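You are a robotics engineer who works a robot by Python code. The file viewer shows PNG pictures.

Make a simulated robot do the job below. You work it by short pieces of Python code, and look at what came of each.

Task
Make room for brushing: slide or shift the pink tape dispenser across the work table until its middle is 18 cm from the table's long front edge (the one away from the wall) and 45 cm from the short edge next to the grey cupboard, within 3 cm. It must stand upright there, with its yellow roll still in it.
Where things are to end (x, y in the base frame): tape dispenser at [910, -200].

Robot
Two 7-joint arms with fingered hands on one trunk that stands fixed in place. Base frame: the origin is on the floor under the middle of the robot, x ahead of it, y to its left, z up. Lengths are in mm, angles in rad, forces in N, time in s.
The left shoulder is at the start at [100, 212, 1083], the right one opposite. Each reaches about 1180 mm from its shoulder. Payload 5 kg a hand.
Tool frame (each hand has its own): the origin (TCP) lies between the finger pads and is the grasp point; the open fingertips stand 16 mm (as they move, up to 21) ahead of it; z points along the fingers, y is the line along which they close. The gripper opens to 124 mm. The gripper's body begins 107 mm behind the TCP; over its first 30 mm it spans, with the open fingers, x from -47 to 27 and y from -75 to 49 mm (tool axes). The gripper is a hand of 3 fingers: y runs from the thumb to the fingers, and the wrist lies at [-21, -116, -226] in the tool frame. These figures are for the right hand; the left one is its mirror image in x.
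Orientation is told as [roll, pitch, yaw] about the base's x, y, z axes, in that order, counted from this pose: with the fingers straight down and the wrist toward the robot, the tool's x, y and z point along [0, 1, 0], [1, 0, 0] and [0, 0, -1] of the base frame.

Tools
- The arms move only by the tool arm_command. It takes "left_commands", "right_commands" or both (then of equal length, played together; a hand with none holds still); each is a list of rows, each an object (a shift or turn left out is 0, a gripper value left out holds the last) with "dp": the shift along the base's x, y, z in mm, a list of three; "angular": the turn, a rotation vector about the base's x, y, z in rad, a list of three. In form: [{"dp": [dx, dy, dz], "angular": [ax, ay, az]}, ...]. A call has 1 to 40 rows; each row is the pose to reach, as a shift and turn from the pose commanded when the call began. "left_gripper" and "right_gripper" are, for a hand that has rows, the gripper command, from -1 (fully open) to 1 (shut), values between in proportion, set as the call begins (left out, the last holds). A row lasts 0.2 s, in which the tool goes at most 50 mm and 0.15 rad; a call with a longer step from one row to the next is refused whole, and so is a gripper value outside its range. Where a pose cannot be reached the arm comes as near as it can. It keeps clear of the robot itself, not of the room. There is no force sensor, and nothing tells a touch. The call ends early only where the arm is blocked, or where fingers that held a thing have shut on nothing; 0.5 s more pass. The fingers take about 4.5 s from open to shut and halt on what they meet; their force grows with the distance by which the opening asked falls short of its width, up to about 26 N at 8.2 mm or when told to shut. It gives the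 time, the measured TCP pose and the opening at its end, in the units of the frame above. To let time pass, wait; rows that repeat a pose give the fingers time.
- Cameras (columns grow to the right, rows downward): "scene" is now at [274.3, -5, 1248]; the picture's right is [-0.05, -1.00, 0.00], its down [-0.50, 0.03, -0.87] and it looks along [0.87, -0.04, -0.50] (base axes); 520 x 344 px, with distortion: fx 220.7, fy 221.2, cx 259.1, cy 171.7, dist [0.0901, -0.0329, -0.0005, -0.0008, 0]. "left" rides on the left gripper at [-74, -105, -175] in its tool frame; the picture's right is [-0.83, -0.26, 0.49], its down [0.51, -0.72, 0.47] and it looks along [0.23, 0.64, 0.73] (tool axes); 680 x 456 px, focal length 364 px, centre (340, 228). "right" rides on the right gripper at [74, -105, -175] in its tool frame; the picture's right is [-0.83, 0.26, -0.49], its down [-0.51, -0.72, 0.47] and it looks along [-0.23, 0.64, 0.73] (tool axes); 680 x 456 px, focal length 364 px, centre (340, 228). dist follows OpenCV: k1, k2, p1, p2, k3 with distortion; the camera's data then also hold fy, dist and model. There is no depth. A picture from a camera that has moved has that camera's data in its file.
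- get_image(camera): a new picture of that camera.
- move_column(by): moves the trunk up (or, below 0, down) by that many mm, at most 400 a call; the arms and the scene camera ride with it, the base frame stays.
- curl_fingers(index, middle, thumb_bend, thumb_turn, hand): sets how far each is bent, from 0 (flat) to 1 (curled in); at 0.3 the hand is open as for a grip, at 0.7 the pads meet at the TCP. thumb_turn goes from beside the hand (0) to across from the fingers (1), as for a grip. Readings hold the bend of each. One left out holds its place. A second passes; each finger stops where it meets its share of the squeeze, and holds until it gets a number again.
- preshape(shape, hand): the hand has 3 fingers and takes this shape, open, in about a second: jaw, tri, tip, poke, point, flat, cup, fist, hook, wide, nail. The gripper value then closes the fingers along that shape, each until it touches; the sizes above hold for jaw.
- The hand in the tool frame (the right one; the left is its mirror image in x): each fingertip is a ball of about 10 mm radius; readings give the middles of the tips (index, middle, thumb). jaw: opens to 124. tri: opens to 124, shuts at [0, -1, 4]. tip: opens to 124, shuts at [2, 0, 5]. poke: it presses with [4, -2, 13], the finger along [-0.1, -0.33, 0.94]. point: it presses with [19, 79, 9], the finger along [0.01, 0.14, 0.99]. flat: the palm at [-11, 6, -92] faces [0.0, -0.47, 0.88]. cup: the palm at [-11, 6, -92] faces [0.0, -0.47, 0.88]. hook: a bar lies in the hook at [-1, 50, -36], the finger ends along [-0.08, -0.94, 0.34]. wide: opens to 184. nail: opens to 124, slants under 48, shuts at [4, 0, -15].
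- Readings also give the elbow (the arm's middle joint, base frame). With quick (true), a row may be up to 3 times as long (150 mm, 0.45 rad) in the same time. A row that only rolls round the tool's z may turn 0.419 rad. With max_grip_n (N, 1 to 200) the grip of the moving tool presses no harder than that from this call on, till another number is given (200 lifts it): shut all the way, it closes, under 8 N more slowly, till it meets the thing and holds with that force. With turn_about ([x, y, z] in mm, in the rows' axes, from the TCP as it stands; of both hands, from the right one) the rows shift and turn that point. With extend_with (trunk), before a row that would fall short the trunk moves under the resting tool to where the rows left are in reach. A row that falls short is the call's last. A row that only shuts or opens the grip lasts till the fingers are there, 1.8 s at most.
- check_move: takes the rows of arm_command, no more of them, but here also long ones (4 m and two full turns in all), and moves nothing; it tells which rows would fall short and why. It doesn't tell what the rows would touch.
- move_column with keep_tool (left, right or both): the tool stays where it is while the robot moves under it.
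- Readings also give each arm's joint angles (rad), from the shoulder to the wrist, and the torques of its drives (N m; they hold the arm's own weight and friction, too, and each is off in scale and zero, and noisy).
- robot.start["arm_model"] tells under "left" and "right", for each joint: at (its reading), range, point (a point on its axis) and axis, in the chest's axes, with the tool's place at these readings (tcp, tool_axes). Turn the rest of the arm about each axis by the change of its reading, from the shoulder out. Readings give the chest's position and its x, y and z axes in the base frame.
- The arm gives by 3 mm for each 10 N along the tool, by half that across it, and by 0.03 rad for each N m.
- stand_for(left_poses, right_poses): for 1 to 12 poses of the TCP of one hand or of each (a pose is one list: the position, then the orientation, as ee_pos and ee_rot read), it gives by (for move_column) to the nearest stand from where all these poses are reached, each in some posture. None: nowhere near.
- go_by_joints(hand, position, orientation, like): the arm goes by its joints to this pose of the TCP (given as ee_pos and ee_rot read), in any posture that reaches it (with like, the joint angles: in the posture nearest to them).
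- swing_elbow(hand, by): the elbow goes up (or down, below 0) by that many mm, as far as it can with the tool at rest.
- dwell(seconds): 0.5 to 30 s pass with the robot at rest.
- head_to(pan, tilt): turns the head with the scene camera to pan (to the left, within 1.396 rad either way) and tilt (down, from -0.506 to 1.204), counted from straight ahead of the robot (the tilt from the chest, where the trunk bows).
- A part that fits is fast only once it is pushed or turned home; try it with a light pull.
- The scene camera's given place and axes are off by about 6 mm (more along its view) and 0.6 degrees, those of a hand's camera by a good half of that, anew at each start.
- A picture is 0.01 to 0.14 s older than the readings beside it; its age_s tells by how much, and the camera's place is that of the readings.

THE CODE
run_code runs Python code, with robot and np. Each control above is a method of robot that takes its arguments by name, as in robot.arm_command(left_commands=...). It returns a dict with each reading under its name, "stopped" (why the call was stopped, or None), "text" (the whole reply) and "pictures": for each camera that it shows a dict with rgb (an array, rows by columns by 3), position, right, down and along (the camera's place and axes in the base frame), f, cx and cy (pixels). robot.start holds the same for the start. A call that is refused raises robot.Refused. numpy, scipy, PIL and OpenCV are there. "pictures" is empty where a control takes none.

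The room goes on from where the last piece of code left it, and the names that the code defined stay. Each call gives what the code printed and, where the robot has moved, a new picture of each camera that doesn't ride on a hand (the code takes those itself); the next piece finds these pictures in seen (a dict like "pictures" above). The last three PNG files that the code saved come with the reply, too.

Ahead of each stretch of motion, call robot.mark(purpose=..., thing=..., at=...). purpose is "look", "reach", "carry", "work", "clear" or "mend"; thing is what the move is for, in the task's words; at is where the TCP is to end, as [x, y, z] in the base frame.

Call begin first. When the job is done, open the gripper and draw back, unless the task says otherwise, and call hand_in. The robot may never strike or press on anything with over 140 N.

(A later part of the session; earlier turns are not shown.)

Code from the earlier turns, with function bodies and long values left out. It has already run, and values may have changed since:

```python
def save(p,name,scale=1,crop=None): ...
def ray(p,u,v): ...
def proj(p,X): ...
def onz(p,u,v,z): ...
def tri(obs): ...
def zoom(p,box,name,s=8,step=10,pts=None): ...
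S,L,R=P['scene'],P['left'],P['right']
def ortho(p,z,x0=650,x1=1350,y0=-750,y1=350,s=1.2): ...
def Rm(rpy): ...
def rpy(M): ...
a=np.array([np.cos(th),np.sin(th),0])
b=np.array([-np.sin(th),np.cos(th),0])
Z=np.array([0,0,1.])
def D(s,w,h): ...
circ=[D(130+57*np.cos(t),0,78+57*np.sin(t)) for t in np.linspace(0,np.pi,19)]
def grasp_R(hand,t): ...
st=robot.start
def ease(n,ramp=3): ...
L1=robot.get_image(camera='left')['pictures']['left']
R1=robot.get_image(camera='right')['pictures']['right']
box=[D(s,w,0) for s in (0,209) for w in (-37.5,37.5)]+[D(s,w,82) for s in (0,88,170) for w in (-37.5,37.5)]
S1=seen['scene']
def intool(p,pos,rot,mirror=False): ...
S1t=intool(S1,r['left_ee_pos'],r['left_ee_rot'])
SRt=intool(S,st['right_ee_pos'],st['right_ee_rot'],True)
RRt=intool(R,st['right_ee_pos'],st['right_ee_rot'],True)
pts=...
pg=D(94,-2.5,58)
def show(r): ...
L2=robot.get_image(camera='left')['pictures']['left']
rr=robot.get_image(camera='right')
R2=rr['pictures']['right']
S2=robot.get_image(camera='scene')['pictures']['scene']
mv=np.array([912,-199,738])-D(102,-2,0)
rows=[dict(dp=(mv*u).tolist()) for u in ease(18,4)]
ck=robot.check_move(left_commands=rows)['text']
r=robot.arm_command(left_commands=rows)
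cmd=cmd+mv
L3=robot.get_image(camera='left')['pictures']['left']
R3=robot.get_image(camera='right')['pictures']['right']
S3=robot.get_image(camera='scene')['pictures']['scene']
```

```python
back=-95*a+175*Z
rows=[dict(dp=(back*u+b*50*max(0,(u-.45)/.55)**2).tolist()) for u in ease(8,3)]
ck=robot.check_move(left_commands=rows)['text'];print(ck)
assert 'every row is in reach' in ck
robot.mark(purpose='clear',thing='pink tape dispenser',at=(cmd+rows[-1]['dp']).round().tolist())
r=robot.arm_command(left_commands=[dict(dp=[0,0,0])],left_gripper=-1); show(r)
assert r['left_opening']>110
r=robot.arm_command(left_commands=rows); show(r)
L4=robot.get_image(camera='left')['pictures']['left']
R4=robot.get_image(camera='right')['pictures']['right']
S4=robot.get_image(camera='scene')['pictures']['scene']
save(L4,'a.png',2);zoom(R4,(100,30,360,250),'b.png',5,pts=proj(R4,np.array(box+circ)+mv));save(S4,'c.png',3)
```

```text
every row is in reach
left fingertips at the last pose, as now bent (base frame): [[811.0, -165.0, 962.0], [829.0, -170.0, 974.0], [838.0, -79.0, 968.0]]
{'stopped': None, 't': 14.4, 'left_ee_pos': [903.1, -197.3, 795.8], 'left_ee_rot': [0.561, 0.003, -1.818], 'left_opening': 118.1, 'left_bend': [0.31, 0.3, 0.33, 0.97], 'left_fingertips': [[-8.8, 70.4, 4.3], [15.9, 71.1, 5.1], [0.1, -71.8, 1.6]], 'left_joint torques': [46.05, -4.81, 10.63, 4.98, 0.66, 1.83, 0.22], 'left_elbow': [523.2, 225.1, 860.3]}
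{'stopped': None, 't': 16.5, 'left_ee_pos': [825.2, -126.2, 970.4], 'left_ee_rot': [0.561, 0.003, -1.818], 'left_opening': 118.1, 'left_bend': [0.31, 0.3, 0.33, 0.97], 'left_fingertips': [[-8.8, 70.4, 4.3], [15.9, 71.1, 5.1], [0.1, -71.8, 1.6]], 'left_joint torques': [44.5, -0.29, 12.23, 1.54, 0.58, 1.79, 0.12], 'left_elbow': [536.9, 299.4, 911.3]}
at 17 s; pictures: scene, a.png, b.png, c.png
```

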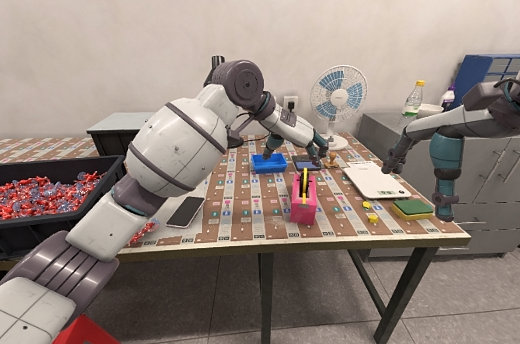

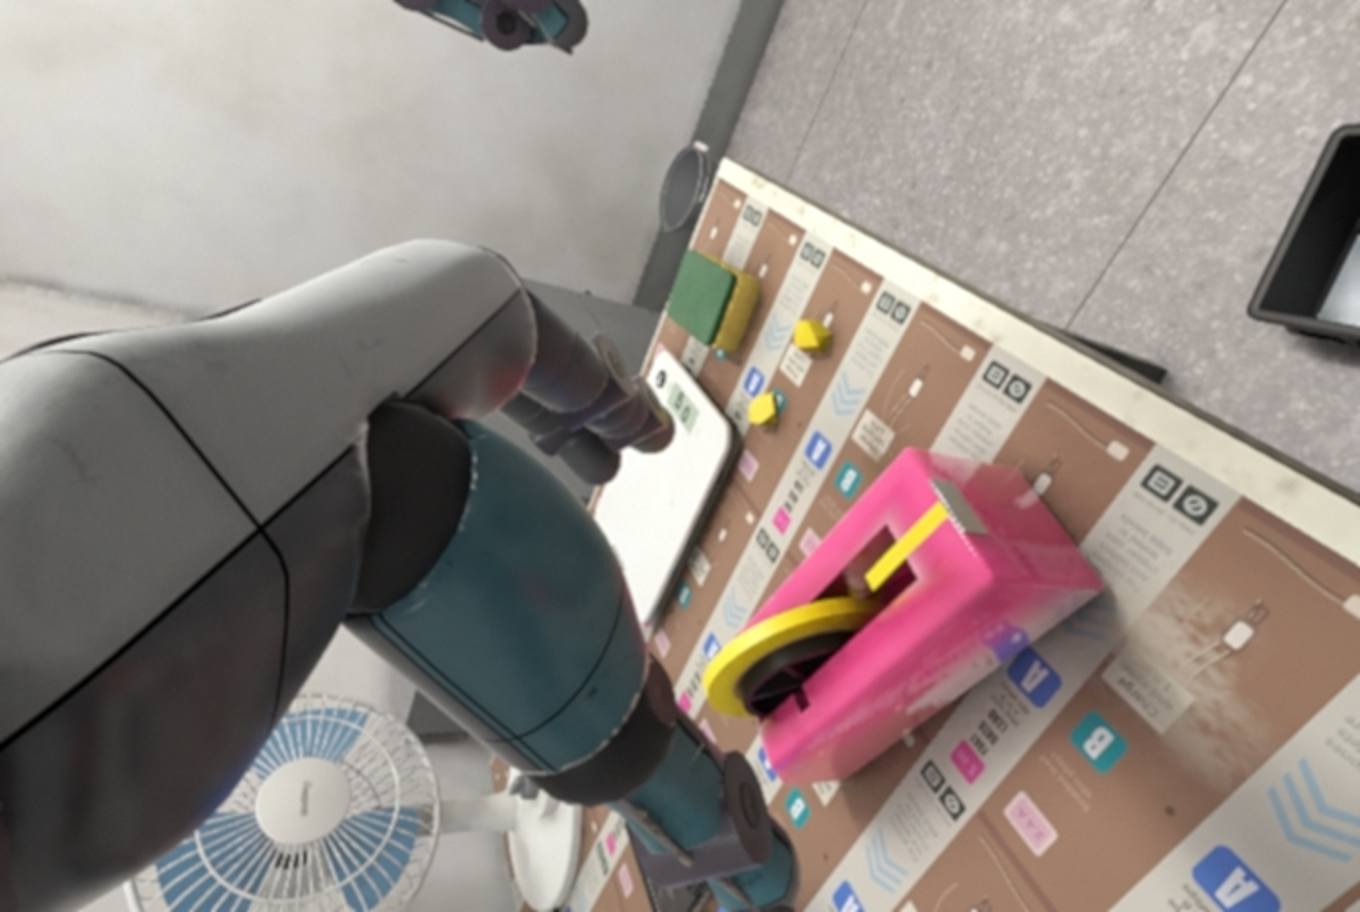

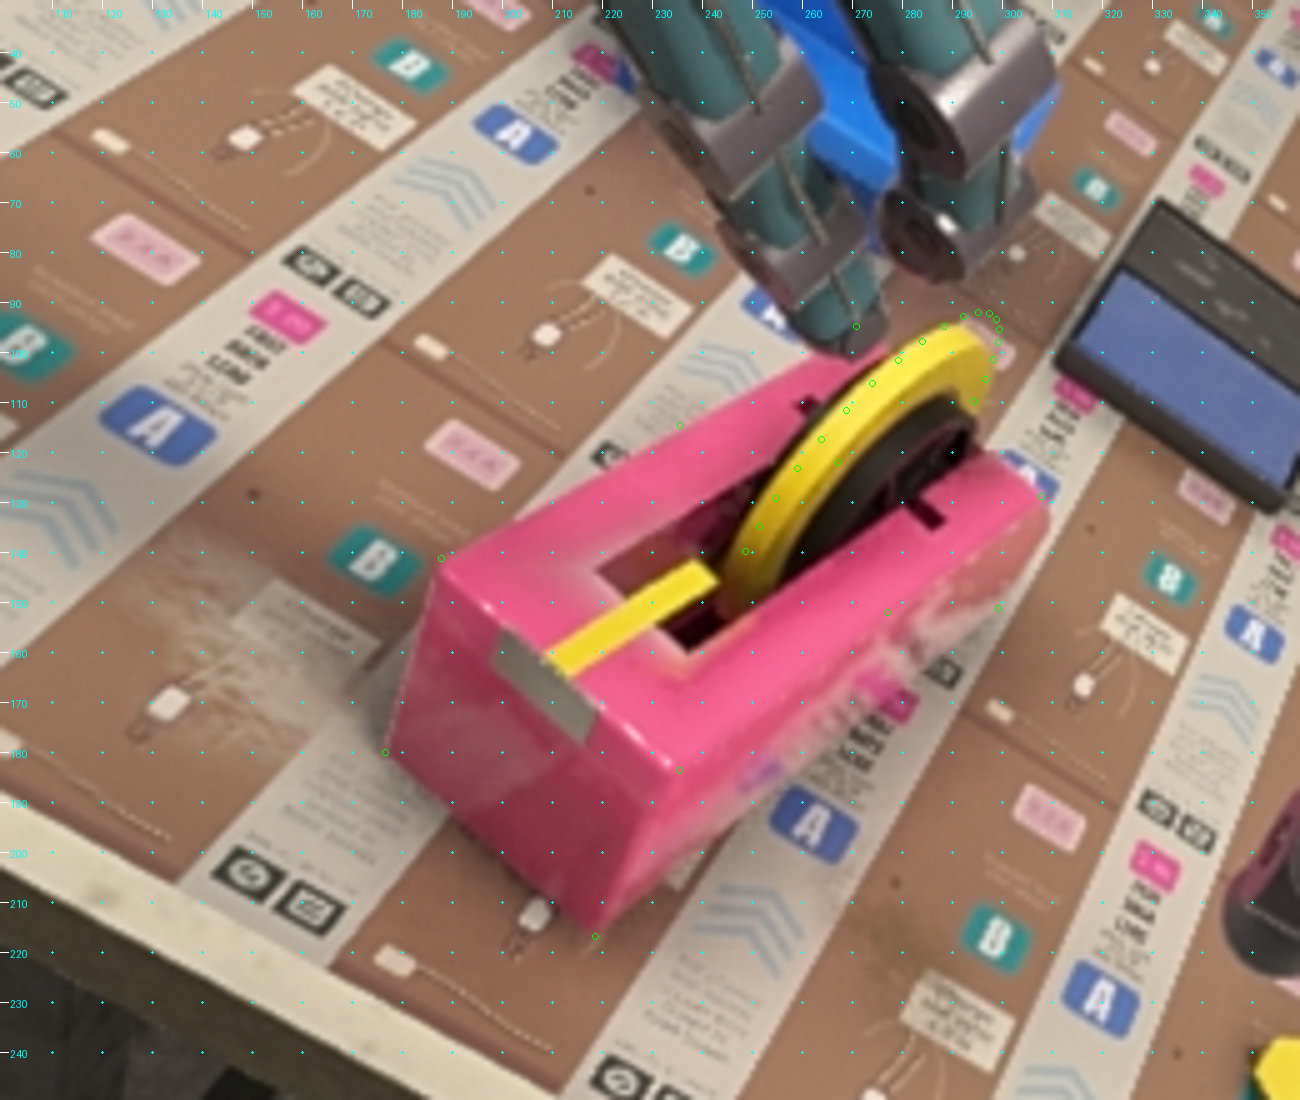

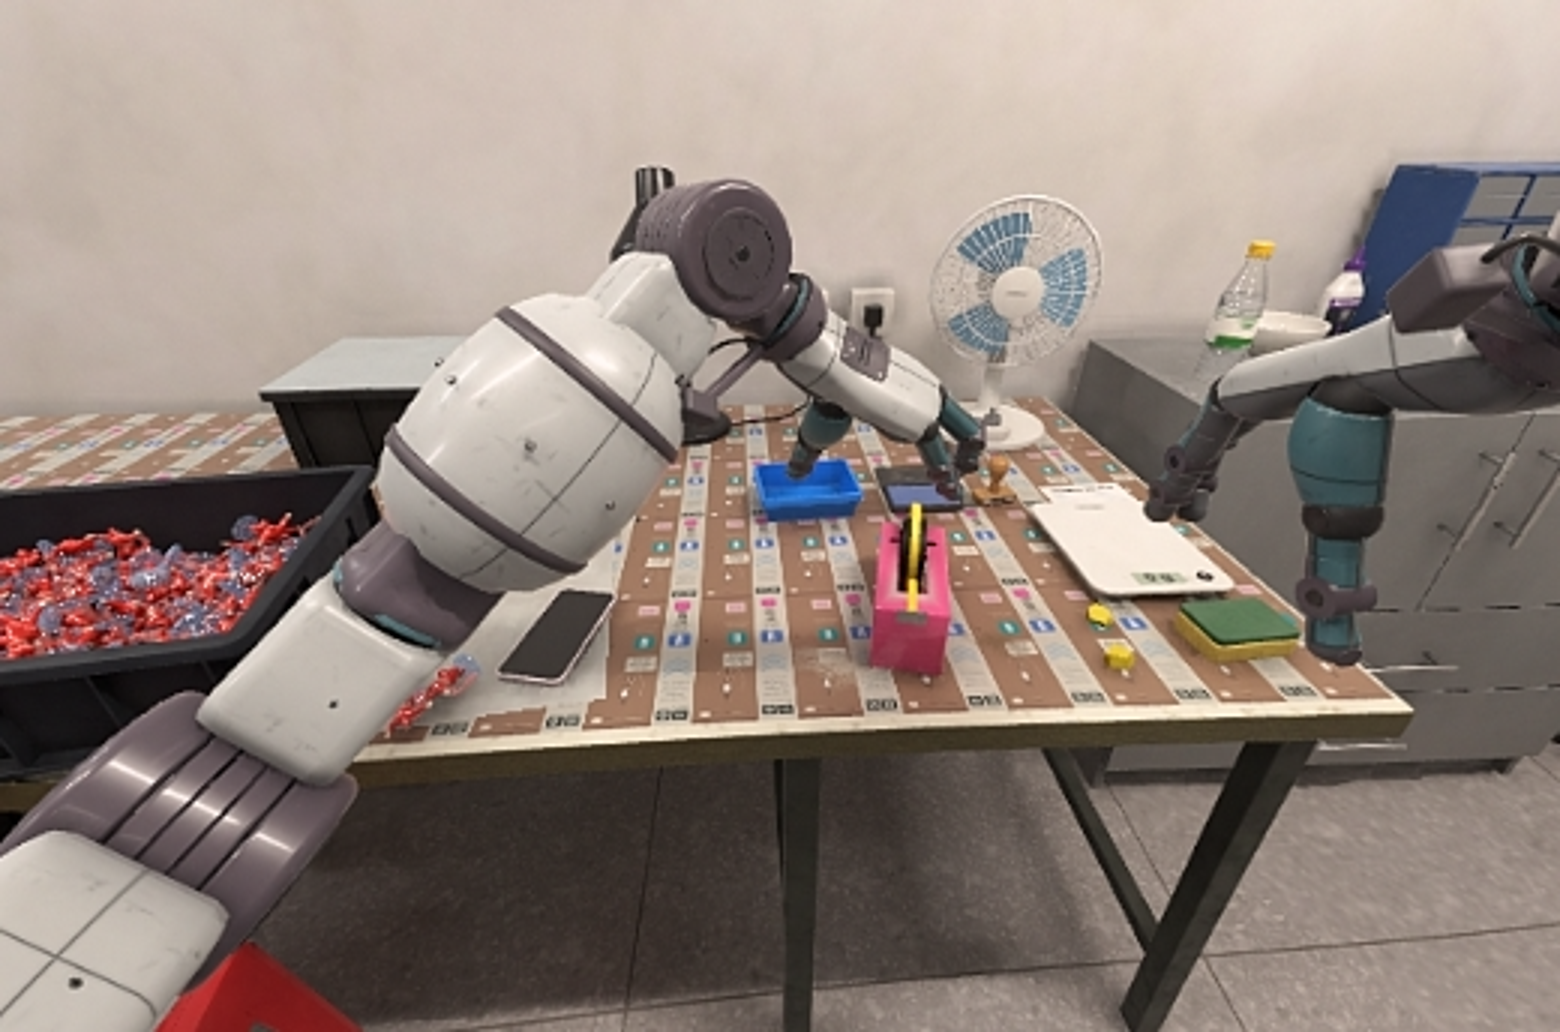

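Request:
hand_in()

```text
Handed in.
```

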